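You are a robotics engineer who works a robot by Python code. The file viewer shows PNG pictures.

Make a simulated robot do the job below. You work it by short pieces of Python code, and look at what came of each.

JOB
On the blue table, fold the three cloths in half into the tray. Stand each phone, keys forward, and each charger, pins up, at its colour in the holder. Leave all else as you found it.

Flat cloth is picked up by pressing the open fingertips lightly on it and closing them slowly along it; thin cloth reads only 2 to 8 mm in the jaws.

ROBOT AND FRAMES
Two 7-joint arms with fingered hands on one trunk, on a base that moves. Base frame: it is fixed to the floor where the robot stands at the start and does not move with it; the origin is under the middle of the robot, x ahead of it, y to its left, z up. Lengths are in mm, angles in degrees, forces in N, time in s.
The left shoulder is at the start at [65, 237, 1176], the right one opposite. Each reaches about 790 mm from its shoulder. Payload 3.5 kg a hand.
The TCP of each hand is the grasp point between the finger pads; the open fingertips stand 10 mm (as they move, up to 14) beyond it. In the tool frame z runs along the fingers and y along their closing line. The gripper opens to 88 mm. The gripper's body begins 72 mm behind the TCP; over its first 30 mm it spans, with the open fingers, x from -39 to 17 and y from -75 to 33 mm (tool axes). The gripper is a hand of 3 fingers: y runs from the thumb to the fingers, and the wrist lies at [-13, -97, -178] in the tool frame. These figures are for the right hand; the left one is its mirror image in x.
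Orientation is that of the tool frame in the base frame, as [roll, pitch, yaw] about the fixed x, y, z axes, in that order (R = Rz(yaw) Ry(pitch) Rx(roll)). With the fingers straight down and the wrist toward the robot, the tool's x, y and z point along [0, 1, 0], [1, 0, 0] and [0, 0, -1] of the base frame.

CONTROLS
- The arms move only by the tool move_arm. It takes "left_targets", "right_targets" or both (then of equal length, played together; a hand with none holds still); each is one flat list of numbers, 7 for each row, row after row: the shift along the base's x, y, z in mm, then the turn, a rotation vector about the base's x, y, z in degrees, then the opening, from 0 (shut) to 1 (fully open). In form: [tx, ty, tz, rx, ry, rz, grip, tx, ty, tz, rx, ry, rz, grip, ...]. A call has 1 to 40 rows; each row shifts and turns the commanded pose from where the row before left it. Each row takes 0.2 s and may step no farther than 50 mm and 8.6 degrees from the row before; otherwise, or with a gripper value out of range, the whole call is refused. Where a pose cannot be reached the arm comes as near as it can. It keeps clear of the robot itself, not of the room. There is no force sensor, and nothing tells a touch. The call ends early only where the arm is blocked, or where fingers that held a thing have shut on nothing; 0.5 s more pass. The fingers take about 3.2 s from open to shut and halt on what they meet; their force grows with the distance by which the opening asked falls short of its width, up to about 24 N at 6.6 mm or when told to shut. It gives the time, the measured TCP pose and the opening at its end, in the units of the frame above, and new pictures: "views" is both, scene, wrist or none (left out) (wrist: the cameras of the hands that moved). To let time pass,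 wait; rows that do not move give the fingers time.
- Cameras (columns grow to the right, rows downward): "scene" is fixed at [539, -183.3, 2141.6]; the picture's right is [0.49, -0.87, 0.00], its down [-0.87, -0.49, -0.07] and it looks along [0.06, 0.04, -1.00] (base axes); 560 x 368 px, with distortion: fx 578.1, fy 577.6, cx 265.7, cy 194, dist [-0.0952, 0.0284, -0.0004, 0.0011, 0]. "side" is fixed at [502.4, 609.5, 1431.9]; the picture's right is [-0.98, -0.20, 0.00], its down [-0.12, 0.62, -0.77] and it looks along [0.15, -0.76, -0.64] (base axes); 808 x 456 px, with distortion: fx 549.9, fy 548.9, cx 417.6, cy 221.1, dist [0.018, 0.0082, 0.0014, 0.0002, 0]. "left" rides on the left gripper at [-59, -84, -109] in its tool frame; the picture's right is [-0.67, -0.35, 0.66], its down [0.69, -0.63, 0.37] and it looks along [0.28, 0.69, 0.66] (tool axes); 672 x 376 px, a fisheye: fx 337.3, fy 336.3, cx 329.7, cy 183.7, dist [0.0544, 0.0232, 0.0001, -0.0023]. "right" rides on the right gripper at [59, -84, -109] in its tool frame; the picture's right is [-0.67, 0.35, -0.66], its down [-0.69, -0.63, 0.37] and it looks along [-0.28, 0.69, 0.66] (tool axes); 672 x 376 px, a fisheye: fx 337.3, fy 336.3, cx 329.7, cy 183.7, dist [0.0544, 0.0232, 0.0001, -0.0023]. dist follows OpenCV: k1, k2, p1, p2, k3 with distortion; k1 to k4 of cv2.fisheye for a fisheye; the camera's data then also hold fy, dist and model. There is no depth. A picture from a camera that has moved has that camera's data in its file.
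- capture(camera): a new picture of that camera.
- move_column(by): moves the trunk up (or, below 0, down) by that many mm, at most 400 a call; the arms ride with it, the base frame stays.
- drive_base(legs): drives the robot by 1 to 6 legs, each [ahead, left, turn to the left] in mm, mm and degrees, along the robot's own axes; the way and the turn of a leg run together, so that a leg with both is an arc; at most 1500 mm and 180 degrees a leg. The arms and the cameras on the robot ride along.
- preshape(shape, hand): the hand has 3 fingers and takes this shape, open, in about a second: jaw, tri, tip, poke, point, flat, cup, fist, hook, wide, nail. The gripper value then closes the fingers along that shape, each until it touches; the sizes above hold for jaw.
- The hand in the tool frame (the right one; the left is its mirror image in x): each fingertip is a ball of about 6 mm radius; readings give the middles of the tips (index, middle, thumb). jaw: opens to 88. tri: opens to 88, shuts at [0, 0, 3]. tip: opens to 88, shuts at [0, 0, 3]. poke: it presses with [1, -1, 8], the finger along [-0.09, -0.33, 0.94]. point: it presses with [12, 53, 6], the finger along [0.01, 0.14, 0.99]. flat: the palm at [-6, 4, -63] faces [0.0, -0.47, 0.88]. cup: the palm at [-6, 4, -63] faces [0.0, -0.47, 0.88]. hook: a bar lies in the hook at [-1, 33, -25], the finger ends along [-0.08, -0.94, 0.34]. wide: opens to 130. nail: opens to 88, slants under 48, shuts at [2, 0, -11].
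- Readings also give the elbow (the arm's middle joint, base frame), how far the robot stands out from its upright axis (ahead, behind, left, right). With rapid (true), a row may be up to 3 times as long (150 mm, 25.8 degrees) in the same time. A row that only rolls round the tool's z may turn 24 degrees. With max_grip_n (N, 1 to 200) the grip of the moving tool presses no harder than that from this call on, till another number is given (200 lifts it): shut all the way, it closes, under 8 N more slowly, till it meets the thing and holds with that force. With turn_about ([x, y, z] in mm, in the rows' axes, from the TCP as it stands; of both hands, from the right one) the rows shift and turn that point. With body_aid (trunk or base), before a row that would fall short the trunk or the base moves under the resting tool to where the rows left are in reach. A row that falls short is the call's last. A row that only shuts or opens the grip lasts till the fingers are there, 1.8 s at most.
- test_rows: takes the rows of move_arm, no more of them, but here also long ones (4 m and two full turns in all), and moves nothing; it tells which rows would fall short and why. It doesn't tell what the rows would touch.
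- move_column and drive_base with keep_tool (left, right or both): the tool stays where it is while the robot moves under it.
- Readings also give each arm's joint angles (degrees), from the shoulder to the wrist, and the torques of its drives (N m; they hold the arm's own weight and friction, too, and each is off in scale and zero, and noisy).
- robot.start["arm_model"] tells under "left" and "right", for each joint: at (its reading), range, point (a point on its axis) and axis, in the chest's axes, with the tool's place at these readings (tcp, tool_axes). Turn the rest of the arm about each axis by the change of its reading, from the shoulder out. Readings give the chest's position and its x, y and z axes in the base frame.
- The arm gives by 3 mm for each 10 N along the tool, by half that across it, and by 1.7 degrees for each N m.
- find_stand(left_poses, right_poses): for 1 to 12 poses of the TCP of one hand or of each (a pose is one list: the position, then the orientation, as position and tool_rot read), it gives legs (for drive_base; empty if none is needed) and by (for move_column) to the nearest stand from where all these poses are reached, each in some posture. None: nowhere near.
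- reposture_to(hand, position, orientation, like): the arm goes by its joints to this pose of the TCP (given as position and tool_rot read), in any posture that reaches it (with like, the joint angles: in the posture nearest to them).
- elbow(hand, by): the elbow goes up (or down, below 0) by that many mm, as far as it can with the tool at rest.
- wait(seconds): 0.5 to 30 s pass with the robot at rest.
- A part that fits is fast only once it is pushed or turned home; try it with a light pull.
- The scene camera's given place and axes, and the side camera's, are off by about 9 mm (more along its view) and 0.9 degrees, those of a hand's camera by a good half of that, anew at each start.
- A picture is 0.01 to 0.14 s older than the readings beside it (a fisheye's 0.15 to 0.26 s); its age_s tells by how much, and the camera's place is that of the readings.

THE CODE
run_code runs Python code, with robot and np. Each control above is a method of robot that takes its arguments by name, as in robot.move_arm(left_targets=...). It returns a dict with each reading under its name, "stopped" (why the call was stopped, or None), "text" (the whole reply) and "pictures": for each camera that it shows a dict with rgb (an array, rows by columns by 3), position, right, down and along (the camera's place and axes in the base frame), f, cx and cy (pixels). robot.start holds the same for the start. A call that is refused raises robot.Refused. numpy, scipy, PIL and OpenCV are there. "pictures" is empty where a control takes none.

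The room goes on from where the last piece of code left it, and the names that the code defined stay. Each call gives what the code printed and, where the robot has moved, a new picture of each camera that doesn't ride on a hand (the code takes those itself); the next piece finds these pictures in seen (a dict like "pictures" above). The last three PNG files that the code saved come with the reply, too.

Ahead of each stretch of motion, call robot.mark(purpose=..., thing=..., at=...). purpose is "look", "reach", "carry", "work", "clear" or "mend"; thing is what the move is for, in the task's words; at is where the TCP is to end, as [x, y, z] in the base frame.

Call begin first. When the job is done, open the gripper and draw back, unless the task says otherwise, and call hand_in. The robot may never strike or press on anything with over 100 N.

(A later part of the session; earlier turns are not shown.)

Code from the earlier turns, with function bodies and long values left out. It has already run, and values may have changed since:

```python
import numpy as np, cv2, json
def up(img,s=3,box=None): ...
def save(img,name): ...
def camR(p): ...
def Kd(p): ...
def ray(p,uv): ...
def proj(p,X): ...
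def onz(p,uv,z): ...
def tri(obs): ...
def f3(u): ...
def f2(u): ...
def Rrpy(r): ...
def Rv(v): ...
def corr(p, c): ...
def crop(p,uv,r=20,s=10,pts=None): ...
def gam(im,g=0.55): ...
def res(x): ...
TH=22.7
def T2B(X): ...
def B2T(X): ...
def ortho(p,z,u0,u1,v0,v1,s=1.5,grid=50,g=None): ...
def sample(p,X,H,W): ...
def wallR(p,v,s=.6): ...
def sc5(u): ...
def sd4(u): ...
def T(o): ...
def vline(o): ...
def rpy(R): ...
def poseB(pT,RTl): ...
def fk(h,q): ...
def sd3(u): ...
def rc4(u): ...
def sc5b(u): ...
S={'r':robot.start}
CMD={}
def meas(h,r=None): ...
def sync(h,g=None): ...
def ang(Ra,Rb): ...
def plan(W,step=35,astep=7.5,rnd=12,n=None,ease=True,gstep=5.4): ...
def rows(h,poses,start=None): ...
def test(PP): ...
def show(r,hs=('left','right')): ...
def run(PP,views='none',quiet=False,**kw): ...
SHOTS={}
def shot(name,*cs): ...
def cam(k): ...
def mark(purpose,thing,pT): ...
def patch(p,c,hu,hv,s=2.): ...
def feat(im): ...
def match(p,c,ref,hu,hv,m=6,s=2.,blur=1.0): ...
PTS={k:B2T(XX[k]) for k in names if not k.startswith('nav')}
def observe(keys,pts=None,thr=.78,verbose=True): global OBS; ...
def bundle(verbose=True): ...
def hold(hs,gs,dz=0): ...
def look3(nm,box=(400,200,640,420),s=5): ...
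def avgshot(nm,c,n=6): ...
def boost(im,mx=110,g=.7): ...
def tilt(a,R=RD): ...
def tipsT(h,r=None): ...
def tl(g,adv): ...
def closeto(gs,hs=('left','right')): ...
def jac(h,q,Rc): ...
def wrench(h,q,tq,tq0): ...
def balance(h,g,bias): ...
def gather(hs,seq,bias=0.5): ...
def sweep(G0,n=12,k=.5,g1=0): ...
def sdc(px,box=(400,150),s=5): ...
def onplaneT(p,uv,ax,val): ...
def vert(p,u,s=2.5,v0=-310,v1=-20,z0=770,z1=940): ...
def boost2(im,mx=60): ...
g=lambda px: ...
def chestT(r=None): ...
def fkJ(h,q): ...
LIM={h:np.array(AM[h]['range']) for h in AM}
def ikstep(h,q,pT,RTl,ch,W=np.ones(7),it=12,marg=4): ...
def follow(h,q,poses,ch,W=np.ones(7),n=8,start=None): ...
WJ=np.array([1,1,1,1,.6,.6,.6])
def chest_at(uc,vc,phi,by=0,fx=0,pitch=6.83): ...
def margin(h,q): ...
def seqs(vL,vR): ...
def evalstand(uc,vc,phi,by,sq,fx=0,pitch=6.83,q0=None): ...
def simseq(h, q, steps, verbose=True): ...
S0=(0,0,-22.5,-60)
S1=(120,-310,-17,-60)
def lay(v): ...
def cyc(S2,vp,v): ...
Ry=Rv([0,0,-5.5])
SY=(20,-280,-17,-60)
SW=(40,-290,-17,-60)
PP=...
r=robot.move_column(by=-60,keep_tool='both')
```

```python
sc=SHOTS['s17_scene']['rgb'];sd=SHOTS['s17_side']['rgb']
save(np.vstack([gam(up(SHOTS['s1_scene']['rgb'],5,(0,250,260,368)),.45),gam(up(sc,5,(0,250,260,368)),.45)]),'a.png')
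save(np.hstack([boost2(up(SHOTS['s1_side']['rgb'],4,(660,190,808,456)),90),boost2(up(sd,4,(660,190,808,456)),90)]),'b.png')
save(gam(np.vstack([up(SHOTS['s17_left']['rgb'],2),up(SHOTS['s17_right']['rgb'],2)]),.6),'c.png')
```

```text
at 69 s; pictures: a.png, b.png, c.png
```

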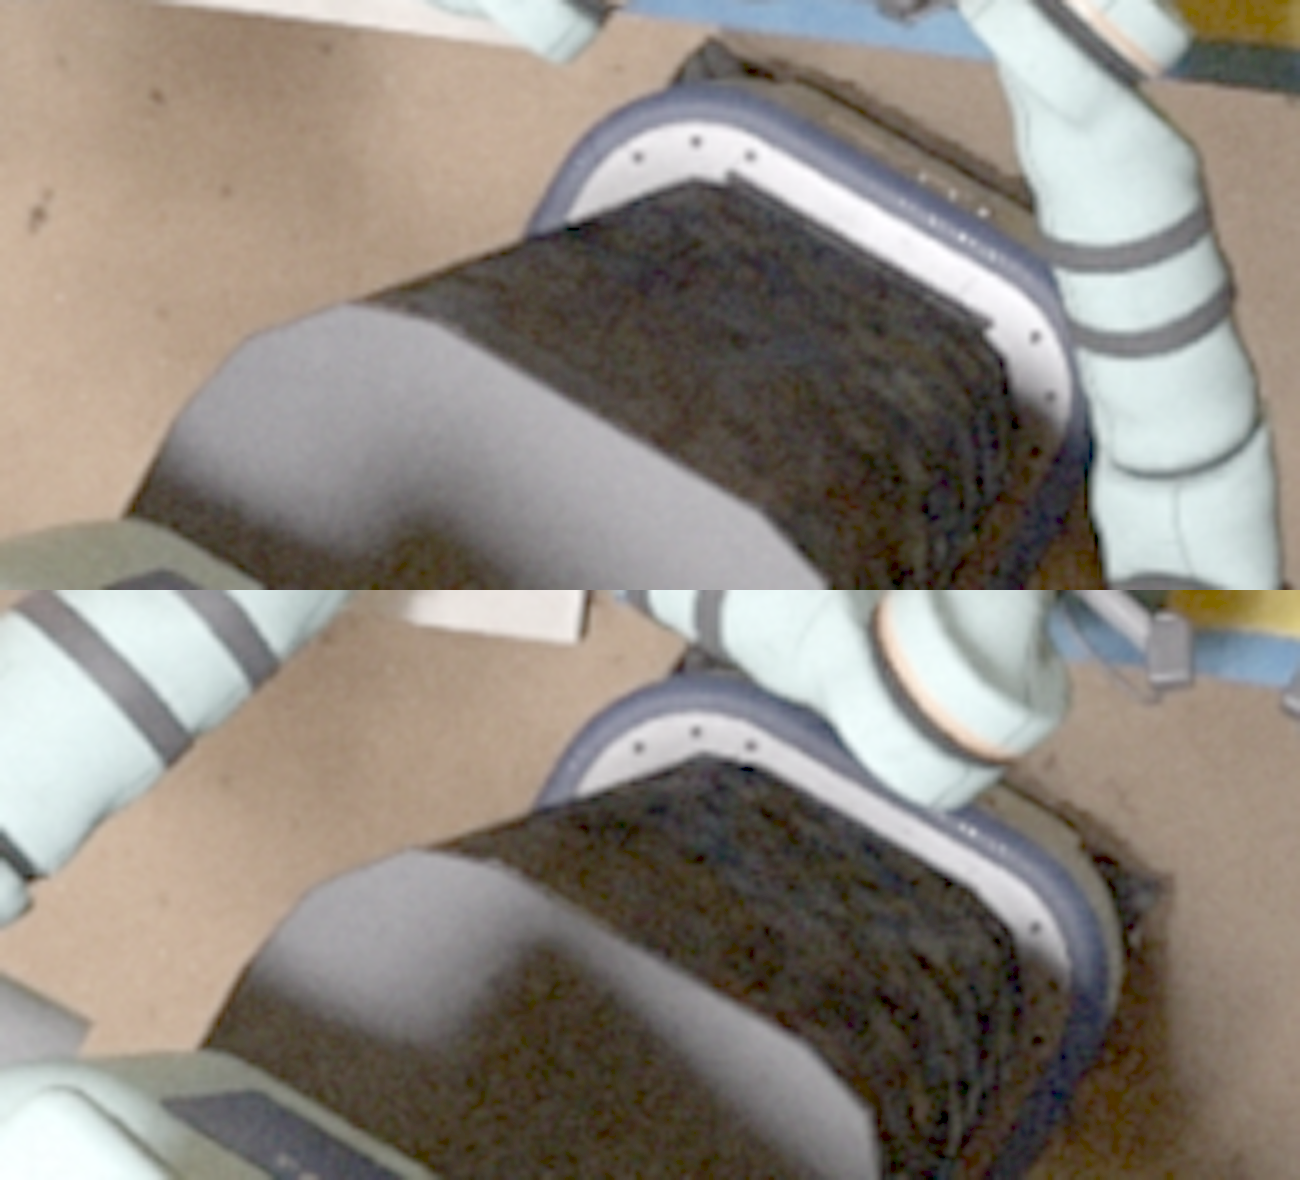

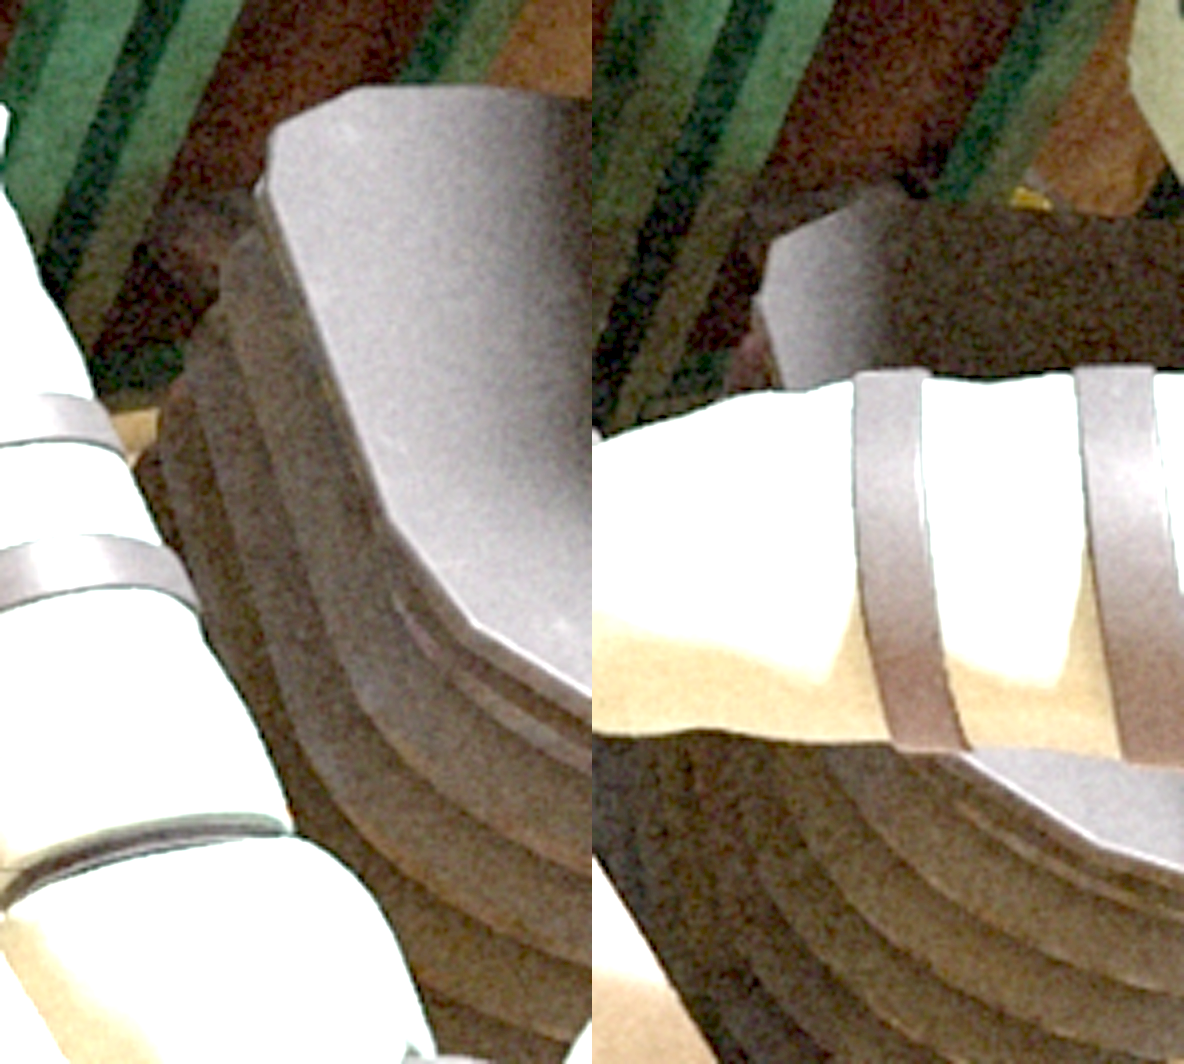

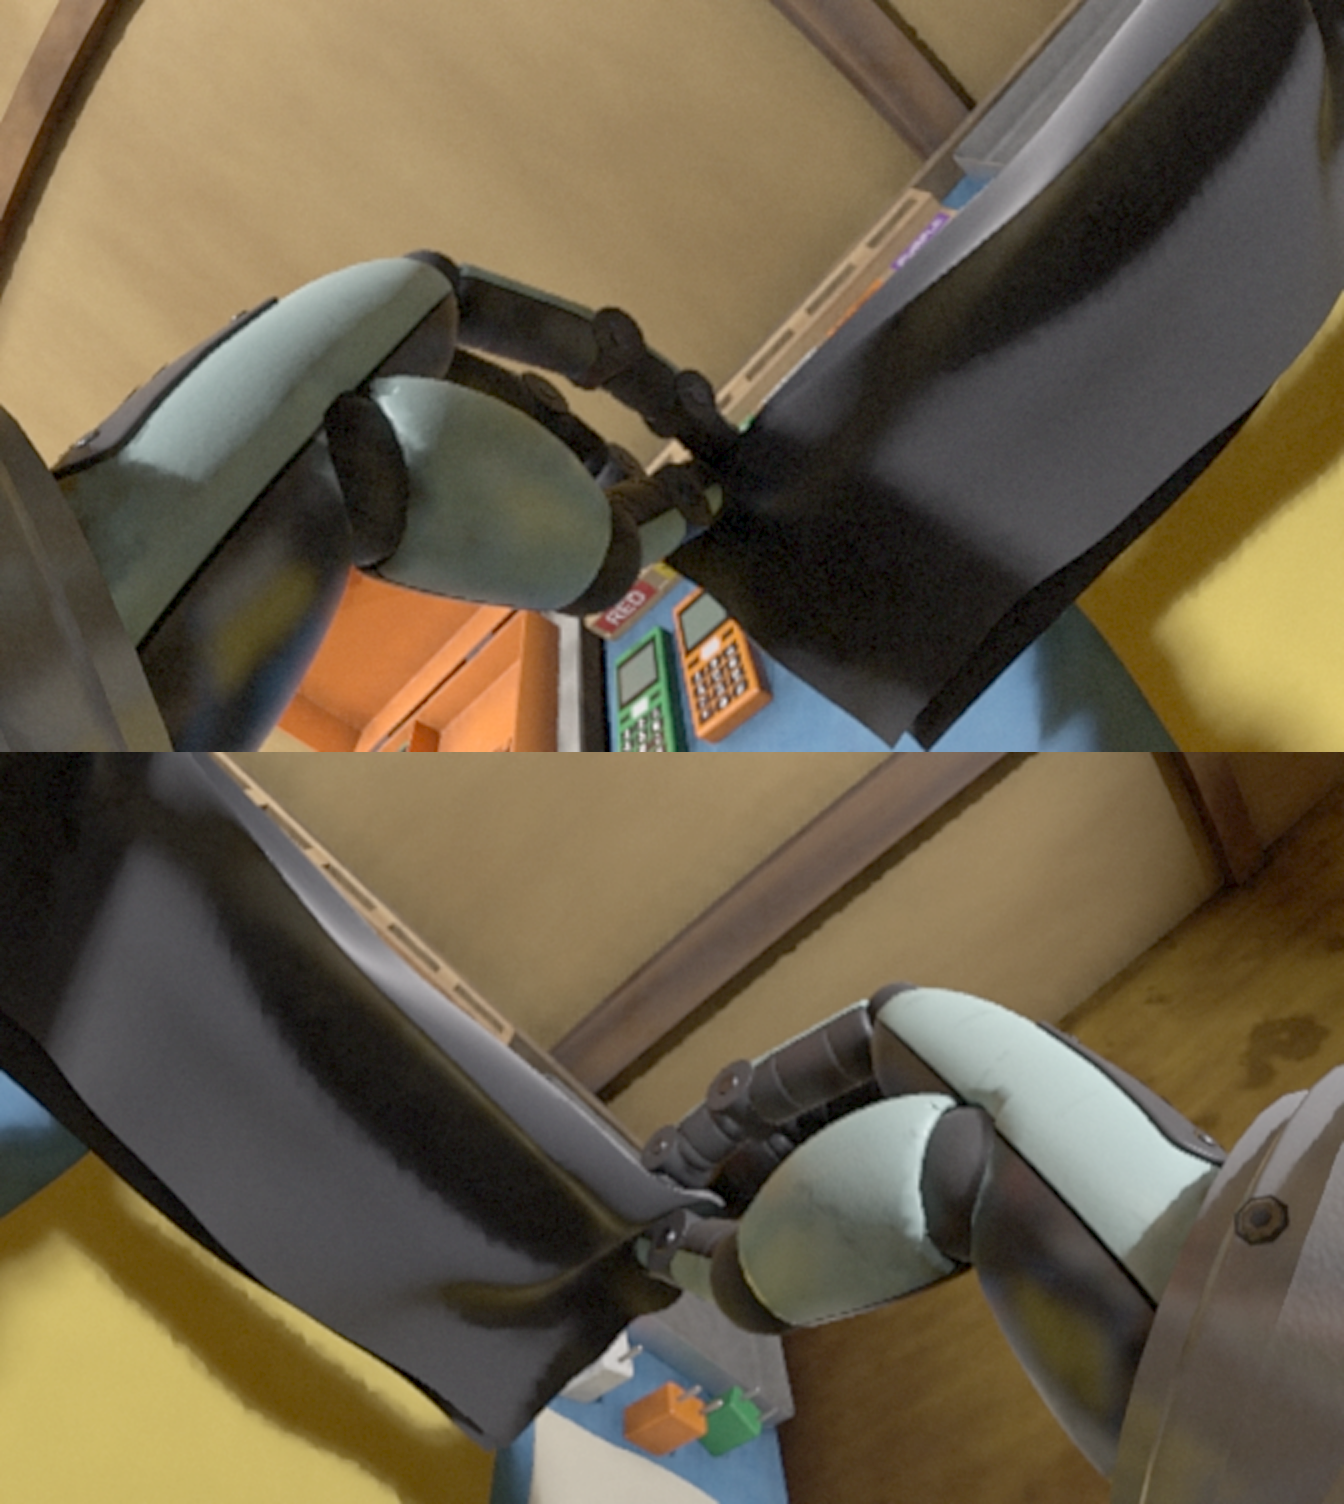

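```python
a=lambda px:sdc(px,(0,250),5);b=lambda px:sdc(px,(660,190),4)
for k,p1,p2 in [('s1',(435,322),(385,510)),('s1',(760,510),(263,190)),('s1',(345,305),(475,625)),('s17',(805,450),(168,295)),('s17',(870,520),(180,240)),('s17',(410,260),(373,755))]:
    print(k,tri([(cam(k+'_scene'),a(p1)),(cam(k+'_side'),b(p2))]))
def chest_at(uc,vc,phi,by=0):
    Rz=Rv([0,0,phi]);return np.array([uc,vc,1169+by])+Rz@np.array([8.7-.36*by,0,0]),Rz@Rv([0,6.83-.069*by,0])
def swivel(h,q,ch,dz):
    # turn the elbow about the shoulder-wrist line with the tool at rest
    p,R,J,Pp=fkJ(h,q);pT=ch[1]@p+ch[0];RTl=ch[1]@R;z0=(ch[1]@Pp[3]+ch[0])[2];q=np.array(q,float)
    for i in range(200):
        p,R,J,Pp=fkJ(h,q);n=np.linalg.svd(J)[2][-1];z=(ch[1]@Pp[3]+ch[0])[2];z2=(ch[1]@fkJ(h,q+n*.5)[3][3]+ch[0])[2]
        if abs(z-z0)>=abs(dz) or abs(z2-z)<.03: break
        q,e,Pp=ikstep(h,q+n*np.sign((z2-z)*dz),pT,RTl,ch)
    return q
S0=(0.6,-2,-22.5,-63);S1=(105,-305,-17,-63)
print(chest_at(*S0)[0],chestT()[0])
for dz in [0,-25,-40]:
    q=swivel('right',S['r']['right_joint angles'],chest_at(*S0),dz) if dz else S['r']['right_joint angles'];print(dz)
    simseq('right',q,[(S0,None),(S1,None),(S1,((760,-693,950),tilt(30)))]+lay(-693)+cyc((10,-280,-17,-63),-497,-693)[:6])
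simseq('left',S['r']['left_joint angles'],[(S0,None),(S1,None),(S1,((760,-513,950),tilt(30)))]+lay(-513)+cyc((10,-280,-17,-63),-315,-513)[:6]);
```

```text
s1 (array([185.2,  78.4, 912.4]), [array([ 0.4, -0.4]), array([1.2, 0.1])])
s1 (array([184.6, -81.5, 907.6]), [array([ 0.2, -0.2]), array([0.5, 0. ])])
s1 (array([170.2, 117. , 909.1]), [array([ 0.3, -0.3]), array([0.9, 0.1])])
s17 (array([201. , -81.1, 852.4]), [array([-0.1,  0.1]), array([-0.2, -0. ])])
s17 (array([ 187.5, -121.4,  847.7]), [array([-0.,  0.]), array([-0.1, -0. ])])
s17 (array([179.7, 117.9, 845.3]), [array([-1.1,  1. ]), array([-3. , -0.5])])
[  29.6  -14.  1106. ] [  28.4  -13.3 1106.2]
0
Traceback (most recent call last):
  File "code45", line 19, in <module>
    simseq('right',q,[(S0,None),(S1,None),(S1,((760,-693,950),tilt(30)))]+lay(-693)+cyc((10,-280,-17,-63),-497,-693)[:6])
    ~~~~~~^^^^^^^^^^^^^^^^^^^^^^^^^^^^^^^^^^^^^^^^^^^^^^^^^^^^^^^^^^^^^^^^^^^^^^^^^^^^^^^^^^^^^^^^^^^^^^^^^^^^^^^^^^^^^^^
  File "code42", line 11, in simseq
    for q,e,Pp,p in out: print('  ',h[0],p.round(),'e',round(e),'d',round(np.linalg.norm(Pp[5]-Pp[1])),'m',round(margin(h,q)),'el',Pp[3].round(),'q',q.round())
                                                                                                                                                     ^^^^^^^
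AttributeError: 'list' object has no attribute 'round'. Did you mean: 'count'?
at 69 s; pictures: none, as the robot has not moved
```

```python
S1=(92,-305,-16,-63)
for dz in [0,-25,-40]:
    q=swivel('right',S['r']['right_joint angles'],chest_at(*S0),dz) if dz else np.array(S['r']['right_joint angles']);print(dz)
    simseq('right',q,[(S0,None),(S1,None),(S1,((760,-693,950),tilt(30)))]+lay(-693)+cyc((0,-280,-16,-63),-497,-693)[:6])
simseq('left',np.array(S['r']['left_joint angles']),[(S0,None),(S1,None),(S1,((760,-513,950),tilt(30)))]+lay(-513)+cyc((0,-280,-16,-63),-315,-513)[:6]);
```

```text
0
   r [ 482. -432.  963.] e 0 d 378 m 32 el [  97. -450.  901.] q [ 42.  34.  -3. 112.  58. -87.  37.]
   r [ 619. -677.  963.] e 0 d 378 m 32 el [ 238. -739.  901.] q [ 42.  34.  -3. 112.  58. -87.  37.]
   r [ 760 -693  950] e 0 d 503 m 49 el [ 322. -700.  945.] q [ 59.  26.  -7.  74.  46. -59.  18.]
   r [ 822 -693  885] e 0 d 567 m 41 el [ 359. -671.  976.] q [ 68.  22. -14.  43.  48. -30.  -1.]
   r [ 730 -693  802] e 0 d 527 m 47 el [ 303. -690.  915.] q [ 53.  24. -12.  65.  46. -56.  15.]
   r [ 670 -693  880] e 0 d 454 m 52 el [ 268. -716.  903.] q [ 46.  29.  -7.  91.  53. -79.  28.]
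   r [ 578. -668.  880.] e 0 d 454 m 52 el [ 176. -691.  903.] q [ 46.  29.  -7.  91.  53. -79.  28.]
   r [ 466 -497  860] e 0 d 356 m 27 el [ 160. -601.  847.] q [  39.   11.  -18.  117.   52. -122.   61.]
   r [ 466 -497  790] e 0 d 379 m 33 el [ 131. -625.  840.] q [  34.   17.  -26.  111.   43. -104.   58.]
   r [ 490 -497  790] e 0 d 389 m 35 el [ 134. -635.  845.] q [ 35.  19. -28. 109.  37. -92.  56.]
   r [ 520 -497  955] e 0 d 345 m 24 el [ 188. -631.  876.] q [  46.   17.  -20.  120.   39. -102.   58.]
   r [ 612. -522.  955.] e 0 d 345 m 24 el [ 280. -656.  876.] q [  46.   17.  -20.  120.   39. -102.   58.]
-25
   r [ 482. -432.  962.] e 0 d 377 m 32 el [ 122. -399.  875.] q [ 42.  21.   6. 112.  56. -95.  29.]
   r [ 619. -677.  962.] e 0 d 377 m 32 el [ 258. -686.  875.] q [ 42.  21.   6. 112.  56. -95.  29.]
   r [ 760 -693  950] e 0 d 503 m 42 el [ 330. -670.  932.] q [ 59.  19.   3.  74.  42. -63.  11.]
   r [ 822 -693  885] e 0 d 567 m 41 el [ 361. -656.  969.] q [ 67.  18.  -4.  43.  45. -33.  -8.]
   r [ 730 -693  802] e 0 d 527 m 40 el [ 307. -664.  903.] q [ 52.  17.  -2.  65.  42. -60.   8.]
   r [ 670 -693  880] e 0 d 454 m 42 el [ 279. -673.  884.] q [ 46.  19.   4.  91.  49. -85.  20.]
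   r [ 578. -668.  880.] e 0 d 454 m 42 el [ 187. -648.  884.] q [ 46.  19.   4.  91.  49. -85.  20.]
   r [ 466 -497  860] e 0 d 357 m 19 el [ 152. -523.  834.] q [  35.   -4.   -8.  117.   41. -124.   46.]
   r [ 466 -497  790] e 0 d 380 m 27 el [ 120. -564.  821.] q [  29.    4.  -16.  111.   36. -106.   45.]
   r [ 490 -497  790] e 0 d 390 m 31 el [ 123. -583.  825.] q [ 31.   8. -20. 109.  32. -94.  44.]
   r [ 520 -497  955] e 0 d 346 m 25 el [ 183. -573.  855.] q [  42.    5.  -12.  119.   34. -103.   45.]
   r [ 612. -522.  955.] e 0 d 346 m 25 el [ 275. -598.  855.] q [  42.    5.  -12.  119.   34. -103.   45.]
-40
   r [ 482. -432.  963.] e 0 d 377 m 31 el [ 150. -344.  866.] q [  44.    8.   16.  112.   52. -102.   20.]
   r [ 619. -677.  963.] e 0 d 377 m 31 el [ 279. -628.  866.] q [  44.    8.   16.  112.   52. -102.   20.]
   r [ 760 -693  950] e 0 d 503 m 35 el [ 338. -641.  927.] q [ 59.  12.  12.  74.  39. -67.   4.]
   r [ 822 -693  885] e 0 d 567 m 37 el [ 364. -643.  965.] q [ 67.  14.   6.  43.  41. -36. -13.]
   r [ 730 -693  802] e 0 d 527 m 34 el [ 313. -639.  897.] q [ 52.  11.   8.  65.  37. -63.   2.]
   r [ 670 -693  880] e 0 d 454 m 32 el [ 292. -632.  877.] q [ 47.   9.  13.  91.  44. -90.  12.]
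   r [ 578. -668.  880.] e 0 d 454 m 32 el [ 200. -607.  877.] q [ 47.   9.  13.  91.  44. -90.  12.]
   r [ 466 -497  860] e 0 d 357 m 7 el [ 150. -466.  841.] q [  34.  -16.   -1.  117.   30. -121.   32.]
   r [ 466 -497  790] e 0 d 381 m 16 el [ 115. -506.  819.] q [  27.   -7.   -8.  111.   29. -106.   32.]
   r [ 490 -497  790] e 0 d 391 m 21 el [ 116. -530.  818.] q [ 28.  -2. -12. 108.  26. -94.  32.]
   r [ 520 -497  955] e 0 d 346 m 16 el [ 179. -515.  850.] q [  41.   -7.   -5.  119.   28. -103.   33.]
   r [ 612. -522.  955.] e 0 d 346 m 16 el [ 271. -540.  850.] q [  41.   -7.   -5.  119.   28. -103.   33.]
   l [ 498. -251.  962.] e 0 d 439 m 15 el [398.  34. 972.] q [  73.    7.  -50.   95.   51. -149.  133.]
   l [ 614. -497.  962.] e 0 d 439 m 15 el [ 483. -224.  972.] q [  73.    7.  -50.   95.   51. -149.  133.]
   l [ 760 -513  950] e 0 d 527 m 40 el [ 520. -222. 1074.] q [ 93.  17. -73.  65.  45. -98. 120.]
   l [ 822 -513  885] e 0 d 578 m 29 el [ 491. -268. 1053.] q [ 93.   6. -85.  34.  36. -70. 115.]
   l [ 730 -513  802] e 0 d 551 m 32 el [ 496. -236. 1012.] q [ 83.   9. -75.  53.  45. -86. 116.]
   l [ 670 -513  880] e 0 d 496 m 37 el [ 508. -214. 1014.] q [  82.   14.  -64.   77.   53. -115.  125.]
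   l [ 578. -488.  880.] e 0 d 496 m 37 el [ 416. -189. 1014.] q [  82.   14.  -64.   77.   53. -115.  125.]
   l [ 466 -315  860] e 0 d 320 m 9 el [393. -35. 932.] q [  55.   33.  -50.  126.   84. -155.  150.]
   l [ 466 -315  790] e 0 d 344 m 24 el [372. -21. 909.] q [  50.   34.  -56.  120.   61. -133.  135.]
   l [ 490 -315  790] e 0 d 353 m 26 el [382. -17. 923.] q [  52.   36.  -60.  118.   53. -127.  134.]
   l [ 520 -315  955] e 0 d 310 m 6 el [397. -55. 934.] q [  57.   30.  -43.  128.   63. -158.  135.]
   l [ 612. -340.  955.] e 0 d 310 m 6 el [489. -80. 934.] q [  57.   30.  -43.  128.   63. -158.  135.]
at 69 s; pictures: none, as the robot has not moved
```

```python
def stand(r=None):
    x,y,hd=(r or S['r'])['robot x, y, heading'];p=B2T([x,y,0]);return p[0],p[1],hd-TH
def drive_to(u,v,phi,**kw):
    u0,v0,p0=stand();dphi=phi-p0;d=Rv([0,0,-(p0+dphi/2)])@np.array([u-u0,v-v0,0])
    k=1 if abs(dphi)<.01 else np.radians(dphi/2)/np.sin(np.radians(dphi/2))
    old={h:meas(h) for h in CMD}
    r=robot.drive_base(legs=[[float(d[0]*k),float(d[1]*k),float(dphi)]],**kw);S['r']=r
    for h in CMD: sync(h)
    print('stand',np.round(stand(),1),r['stands out']);show(r);return r
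r=robot.elbow(hand='right',by=-27);S['r']=r;show(r,['right'])
r=drive_to(92,-305,-16)
shot('s18','scene','side','left','right')
save(gam(np.vstack([up(SHOTS['s18_left']['rgb'],2),up(SHOTS['s18_right']['rgb'],2)]),.6),'c.png')
```

```text
right at [ 481.8 -433.1  959.3] err [ 0.8 -0.1 -0.7] rot [0.1 0.1 0.1] open 3.0 elbow [ 119.5 -395.8  875. ] q [42.0, 20.5, 6.8, 111.8, 55.6, -95.3, 28.5]
   tips [[6.6, 5.0, 1.4], [-8.1, 10.4, 2.8], [-2.0, 0.4, 0.3]] tq [11.02, 3.6, 2.34, 4.02, -0.18, 0.37, 0.07]
t 69.9 chest [  29.1  -12.8 1106.2] travel [-186.0, 269.0]
stand [  73.6 -265.3  -16.9] [640.0, 260.0, 300.0, 380.0]
STOPPED stopped in leg 1: the robot was blocked (the scanner: something stands in the base's way); the commanded pose is now the measured one
left at [ 597.2 -463.7  958.4] err [0. 0. 0.] rot [0. 0. 0.] open 3.0 elbow [ 467.1 -186.7  972. ] q [73.4, 7.3, -49.8, 95.0, 51.3, -148.5, 133.1]
   tips [[-14.0, 9.8, 2.9], [10.3, 5.8, 2.2], [-6.3, 3.2, -0.9]] tq [14.84, 2.74, 4.74, 3.43, -0.61, -0.53, 0.08]
right at [ 598.4 -644.2  959.3] err [0. 0. 0.] rot [0. 0. 0.] open 3.0 elbow [ 234.9 -643.5  875. ] q [42.0, 20.6, 6.6, 111.8, 55.4, -95.3, 28.7]
   tips [[6.6, 5.0, 1.4], [-8.1, 10.4, 2.8], [-2.0, 0.4, 0.3]] tq [10.82, 4.07, 2.11, 3.84, -0.12, 0.46, 0.07]
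t 76.4 chest [ 105.5 -272.1 1106.2] travel [-186.0, 269.0]
at 76 s; pictures: scene, side, c.png
```

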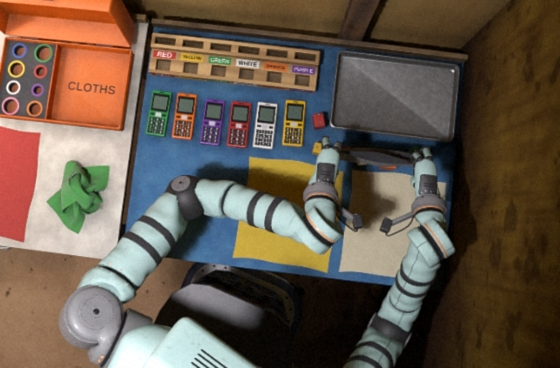

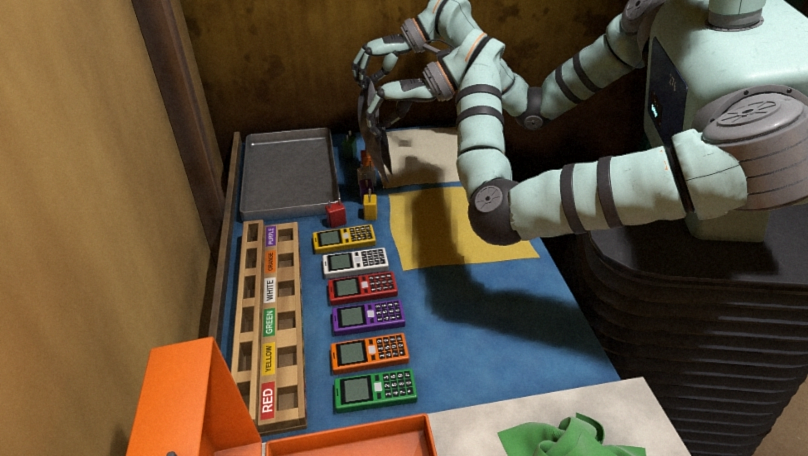

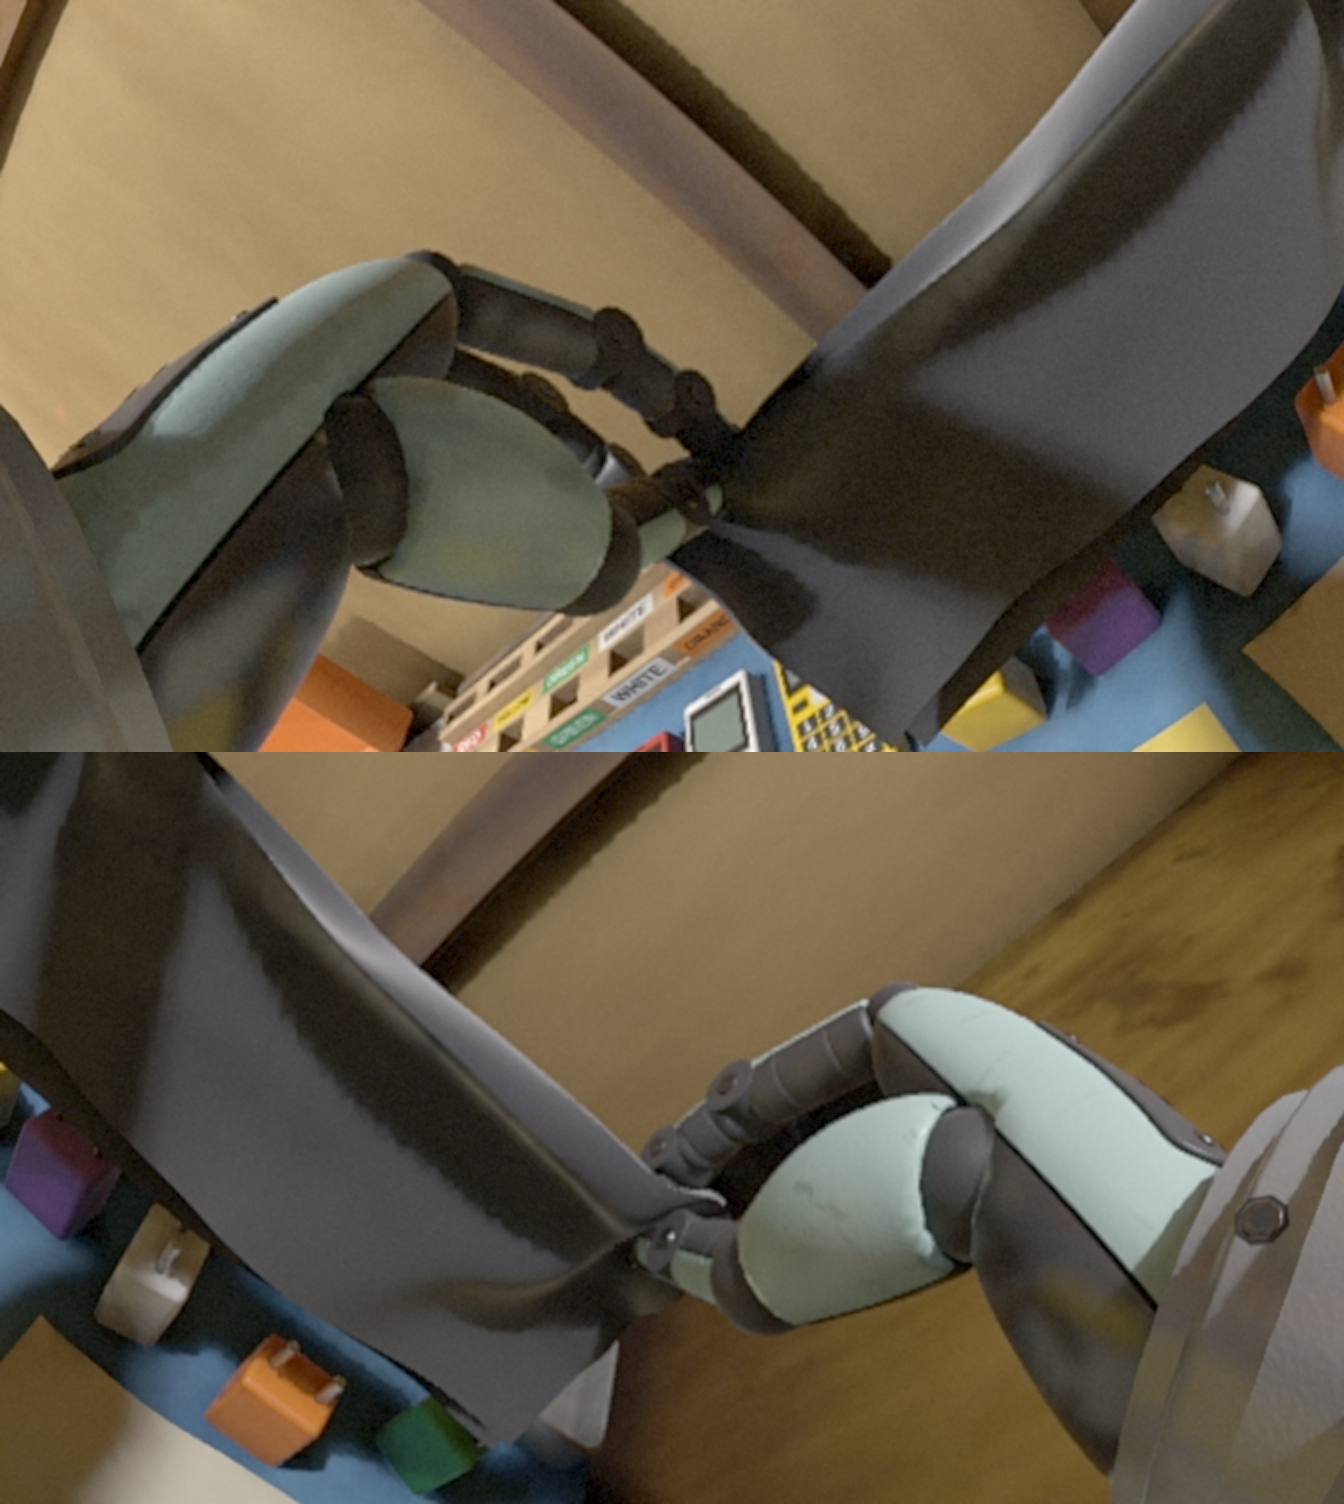

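```python
print(proj(cam('s18_left'),T2B([PTS['yFR'],PTS['wFL']]))*2+.5,'seen (1203,704) (1244,651)')
print(proj(cam('s18_right'),T2B([PTS['wFL']]))*2+.5,'seen (42,565)')
st=stand()
for by in [-110,-150,-190]:
    S1=st+(by,);print(by)
    for h,v in [('left',-510),('right',-690)]:
        simseq(h,np.array(S['r'][h+'_joint angles']),[(S1,((740,v,950),tilt(30)))]+lay(v))
```

```text
[[1197.7  700.4]
 [1242.6  647.3]] seen (1203,704) (1244,651)
[[ 38.6 569.9]] seen (42,565)
-110
   l [ 740 -510  950] e 0 d 532 m 37 el [ 511. -216. 1043.] q [ 100.   14.  -67.   62.   48. -104.  117.]
   l [ 822 -510  885] e 0 d 588 m 18 el [ 466. -276. 1026.] q [102.  -0. -81.  20.  39. -66. 106.]
   l [ 730 -510  802] e 0 d 559 m 30 el [ 491. -230.  985.] q [ 91.   7. -70.  49.  47. -89. 113.]
   l [ 670 -510  880] e 0 d 512 m 34 el [ 502. -213.  988.] q [  90.   11.  -58.   71.   55. -118.  122.]
   r [ 740 -690  950] e 0 d 497 m 46 el [ 328. -655.  903.] q [ 65.  23.   6.  77.  49. -72.  12.]
   r [ 822 -690  885] e 0 d 572 m 38 el [ 367. -632.  951.] q [ 76.  20.   1.  40.  49. -39. -12.]
   r [ 730 -690  802] e 0 d 528 m 44 el [ 314. -646.  878.] q [ 60.  21.   1.  64.  47. -67.   7.]
   r [ 670 -690  880] e 0 d 463 m 46 el [ 293. -660.  865.] q [ 55.  23.   7.  88.  55. -91.  21.]
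-150
   l [ 740 -510  950] e 0 d 521 m 39 el [ 528. -216. 1010.] q [ 104.   16.  -61.   67.   51. -112.  117.]
   l [ 822 -510  885] e 0 d 571 m 34 el [ 512. -243. 1003.] q [105.  11. -75.  41.  41. -81. 109.]
   l [ 730 -510  802] e 0 d 539 m 35 el [ 516. -219.  949.] q [  94.   12.  -64.   59.   50. -101.  115.]
   l [ 670 -510  880] e 0 d 499 m 34 el [ 516. -220.  950.] q [  93.   11.  -52.   76.   59. -129.  124.]
   r [ 740 -690  950] e 0 d 483 m 48 el [ 348. -664.  873.] q [ 70.  25.   7.  81.  52. -81.  17.]
   r [ 822 -690  885] e 0 d 553 m 45 el [ 375. -642.  901.] q [ 77.  22.   3.  52.  46. -50.  -2.]
   r [ 730 -690  802] e 0 d 507 m 45 el [ 327. -653.  836.] q [ 62.  22.   4.  73.  49. -77.  13.]
   r [ 670 -690  880] e 0 d 447 m 47 el [ 316. -666.  833.] q [  60.   24.    9.   93.   59. -102.   27.]
-190
   l [ 740 -510  950] e 0 d 513 m 40 el [ 542. -222.  978.] q [ 108.   17.  -55.   70.   53. -120.  116.]
   l [ 822 -510  885] e 0 d 556 m 39 el [ 537. -231.  975.] q [109.  16. -70.  50.  43. -90. 109.]
   l [ 730 -510  802] e 0 d 523 m 37 el [ 535. -217.  913.] q [  96.   14.  -58.   66.   53. -111.  116.]
   l [ 670 -510  880] e 0 d 490 m 24 el [ 525. -234.  910.] q [  96.    9.  -44.   79.   63. -140.  126.]
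   r [ 740 -690  950] e 0 d 473 m 50 el [ 370. -672.  849.] q [ 75.  27.   8.  85.  55. -89.  23.]
   r [ 822 -690  885] e 0 d 537 m 47 el [ 388. -651.  862.] q [ 80.  24.   4.  60.  46. -60.   6.]
   r [ 730 -690  802] e 0 d 488 m 47 el [ 343. -662.  800.] q [ 66.  24.   5.  80.  52. -87.  20.]
   r [ 670 -690  880] e 0 d 435 m 48 el [ 341. -675.  808.] q [  66.   26.   11.   96.   65. -111.   33.]
at 76 s; pictures: none, as the robot has not moved
```

```python
r=robot.move_column(by=-65,keep_tool='both');S['r']=r;print(r['stopped'],chestT()[0],r['chest axes'],B2T(r['right_elbow']))
for h in CMD: sync(h,0)
VL,VR=-512,-692.5
PP=plan({h:[((730,v+12,955),tilt(29),0),((805,v,925),tilt(33),0),((826,v,893),tilt(33),0)] for h,v in [('left',VL),('right',VR)]},step=[28,24,14])
if test(PP): r=run(PP)
def lookT(nm):
    shot(nm,'scene','side','left','right')
    save(gam(np.vstack([up(SHOTS[nm+'_left']['rgb'],2),up(SHOTS[nm+'_right']['rgb'],2)]),.6),'a.png');save(gam(up(SHOTS[nm+'_side']['rgb'],6,(215,40,435,240)),.6),'c.png')
lookT('s19')
```

```text
the arm was blocked; the commanded pose is now the measured one [ 133.5 -280.8 1034.8] [[0.9519, 0.097, -0.2906], [-0.101, 0.9949, 0.0012], [0.2892, 0.0282, 0.9569]] [ 291.4 -671.5  833. ]
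TEST 13 rows: ['every row is in reach']
left at [ 826.2 -511.9  893.1] err [0.2 0.1 0.1] rot [-0.1  0.1 -0.1] open 3.0 elbow [ 504.7 -244.7 1001. ] q [101.1, 7.6, -63.1, 38.2, 30.1, -80.7, 104.7]
   tips [[-14.0, 9.8, 2.9], [10.3, 5.8, 2.2], [-6.3, 3.2, -0.9]] tq [19.44, 8.53, 3.37, 2.13, -0.62, -0.48, 0.15]
right at [ 825.7 -692.3  893.2] err [-0.3  0.2  0.2] rot [ 0.2  0.2 -0.3] open 3.0 elbow [ 373.1 -639.5  917. ] q [76.7, 22.4, 2.5, 51.2, 46.1, -49.4, -1.9]
   tips [[6.6, 5.0, 1.4], [-8.1, 10.4, 2.8], [-2.0, 0.4, 0.3]] tq [15.76, 5.87, 1.82, 5.16, 0.02, 0.74, 0.04]
t 82.0 chest [ 135.2 -280.9 1034.1] travel [-122.0, 333.0]
at 82 s; pictures: scene, side, a.png, c.png
```

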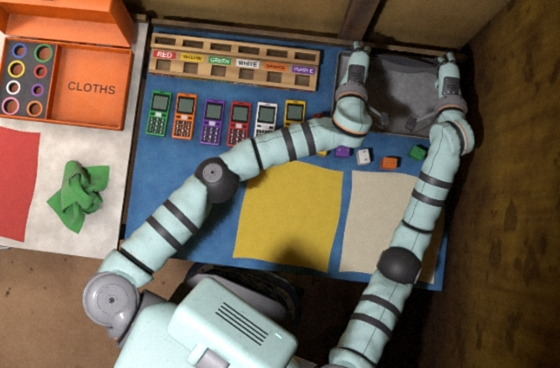

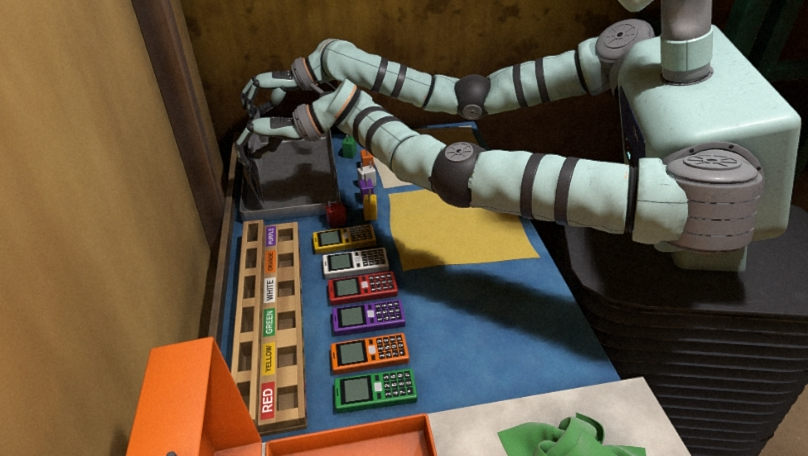

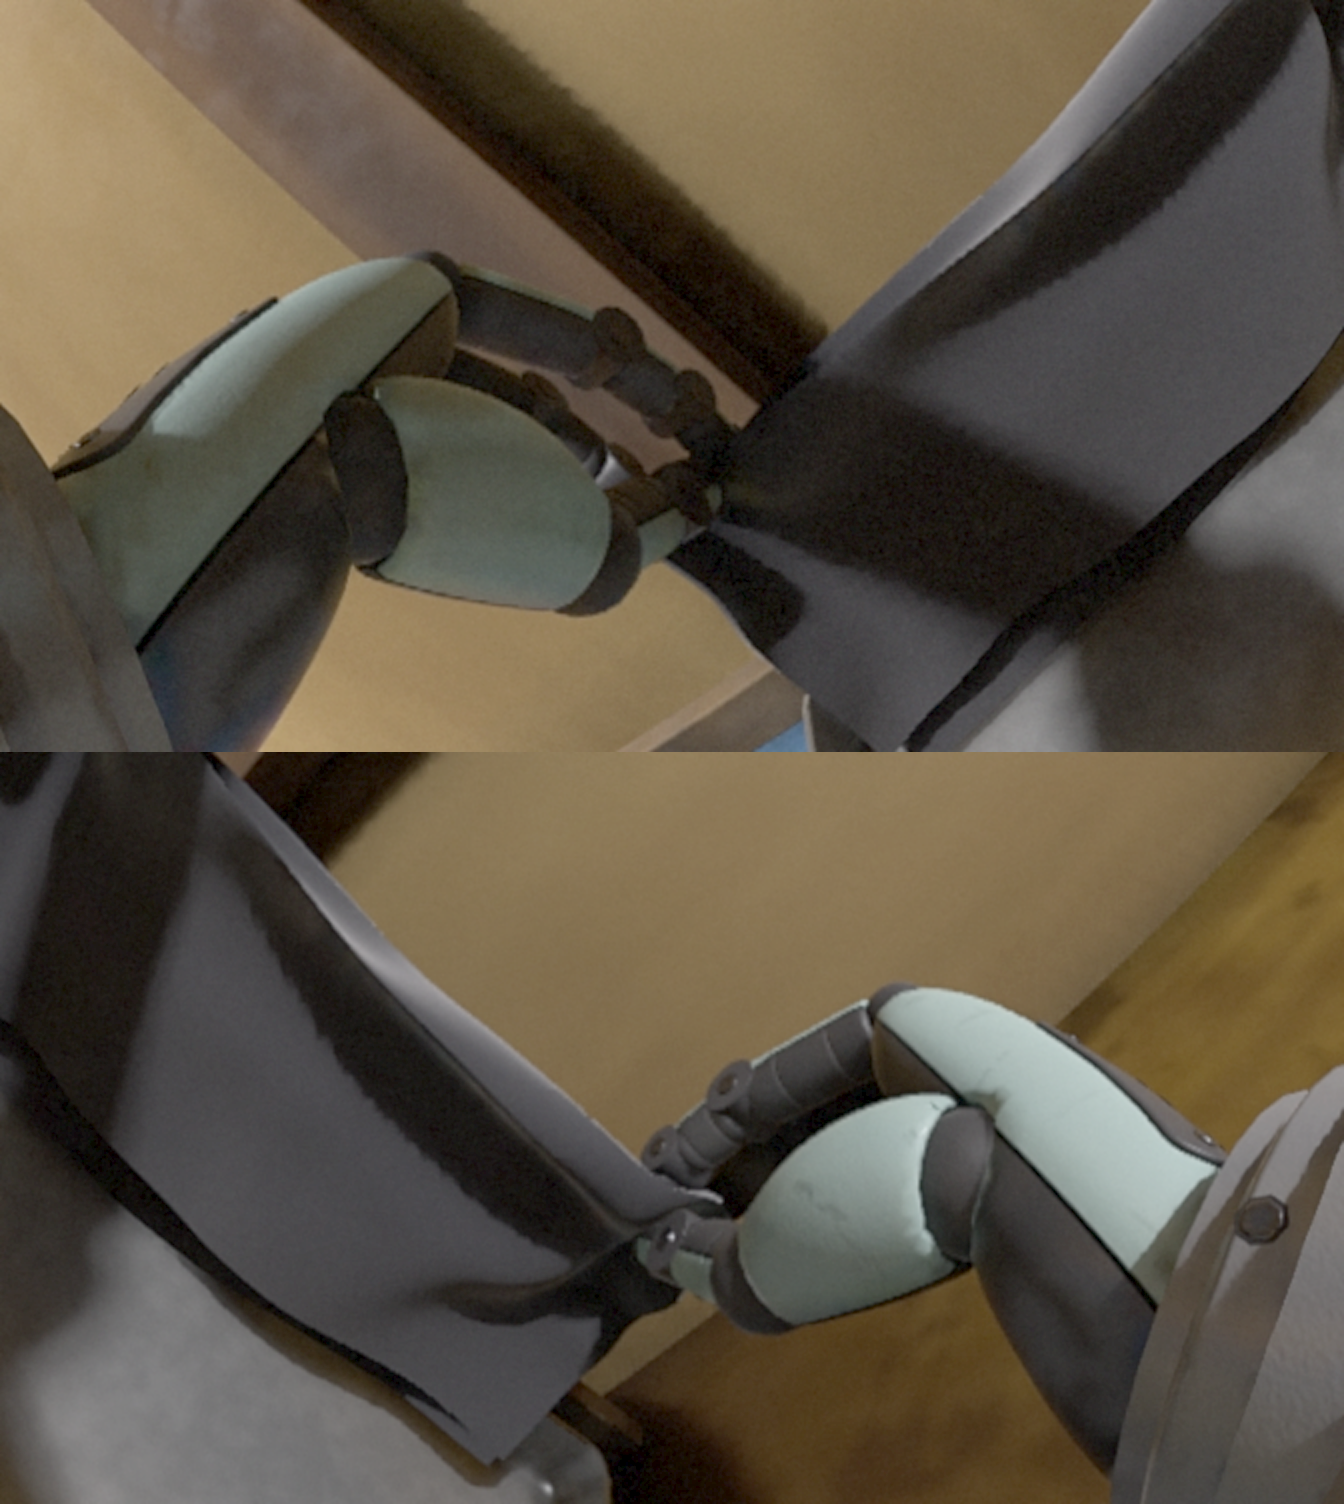

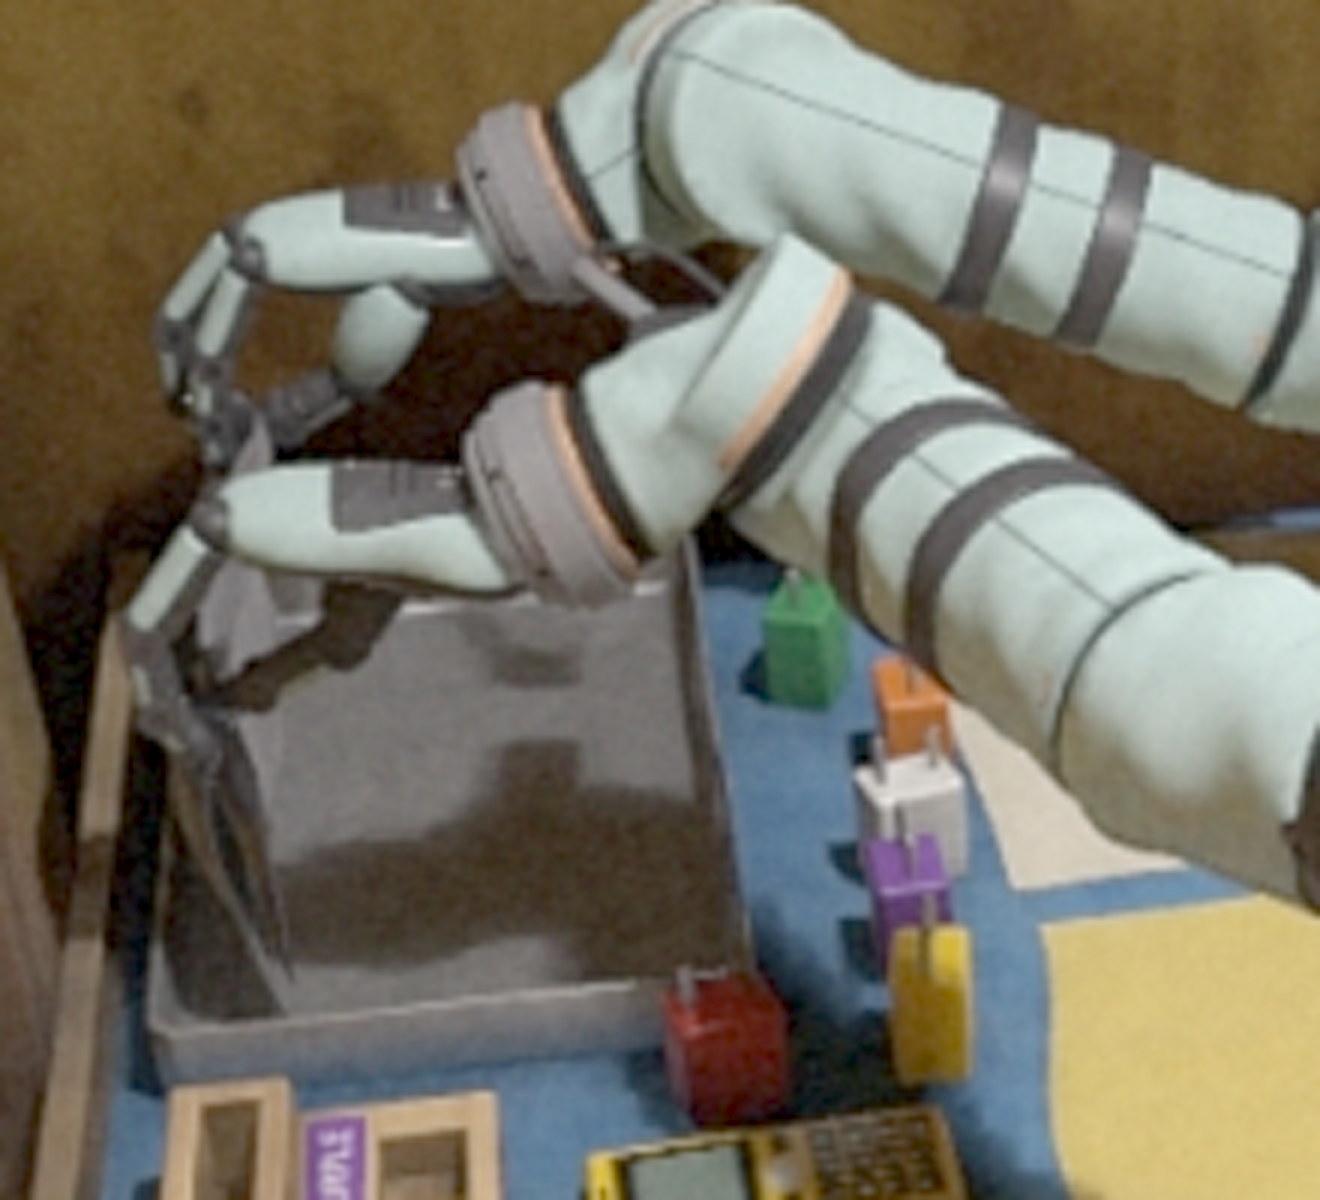

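```python
g=lambda px:sdc(px,(215,40),6)
print('near-left',T([(cam('s19_left'),f2((903,748))),(cam('s19_side'),g((292,975)))]))
for v in [-492,-500]: print('far-left',onplaneT(cam('s19_side'),g((290,1012)),1,v))
for z in [790,800,810]: print('right corner',onplaneT(cam('s19_right'),f2((490,712)),2,z))
save(gam(up(SHOTS['s19_side']['rgb'],4,(500,170,808,400)),.4),'b.png')
save(gam(up(SHOTS['s19_scene']['rgb'],6,(130,230,340,368)),.45),'a.png')
save(gam(ortho(cam('s19_scene'),783,660,900,-800,-440,3.5,20),.7),'c.png')
```

```text
near-left (array([ 819.2, -502.2,  806.2]), [array([-0.5, -1.8]), array([0.5, 0.3])])
far-left [ 821.5 -492.   800.2]
far-left [ 822.7 -500.   794.3]
right corner [ 846.4 -727.3  790. ]
right corner [ 836.2 -720.9  800. ]
right corner [ 826.  -714.5  810. ]
at 82 s; pictures: b.png, a.png, c.png
```

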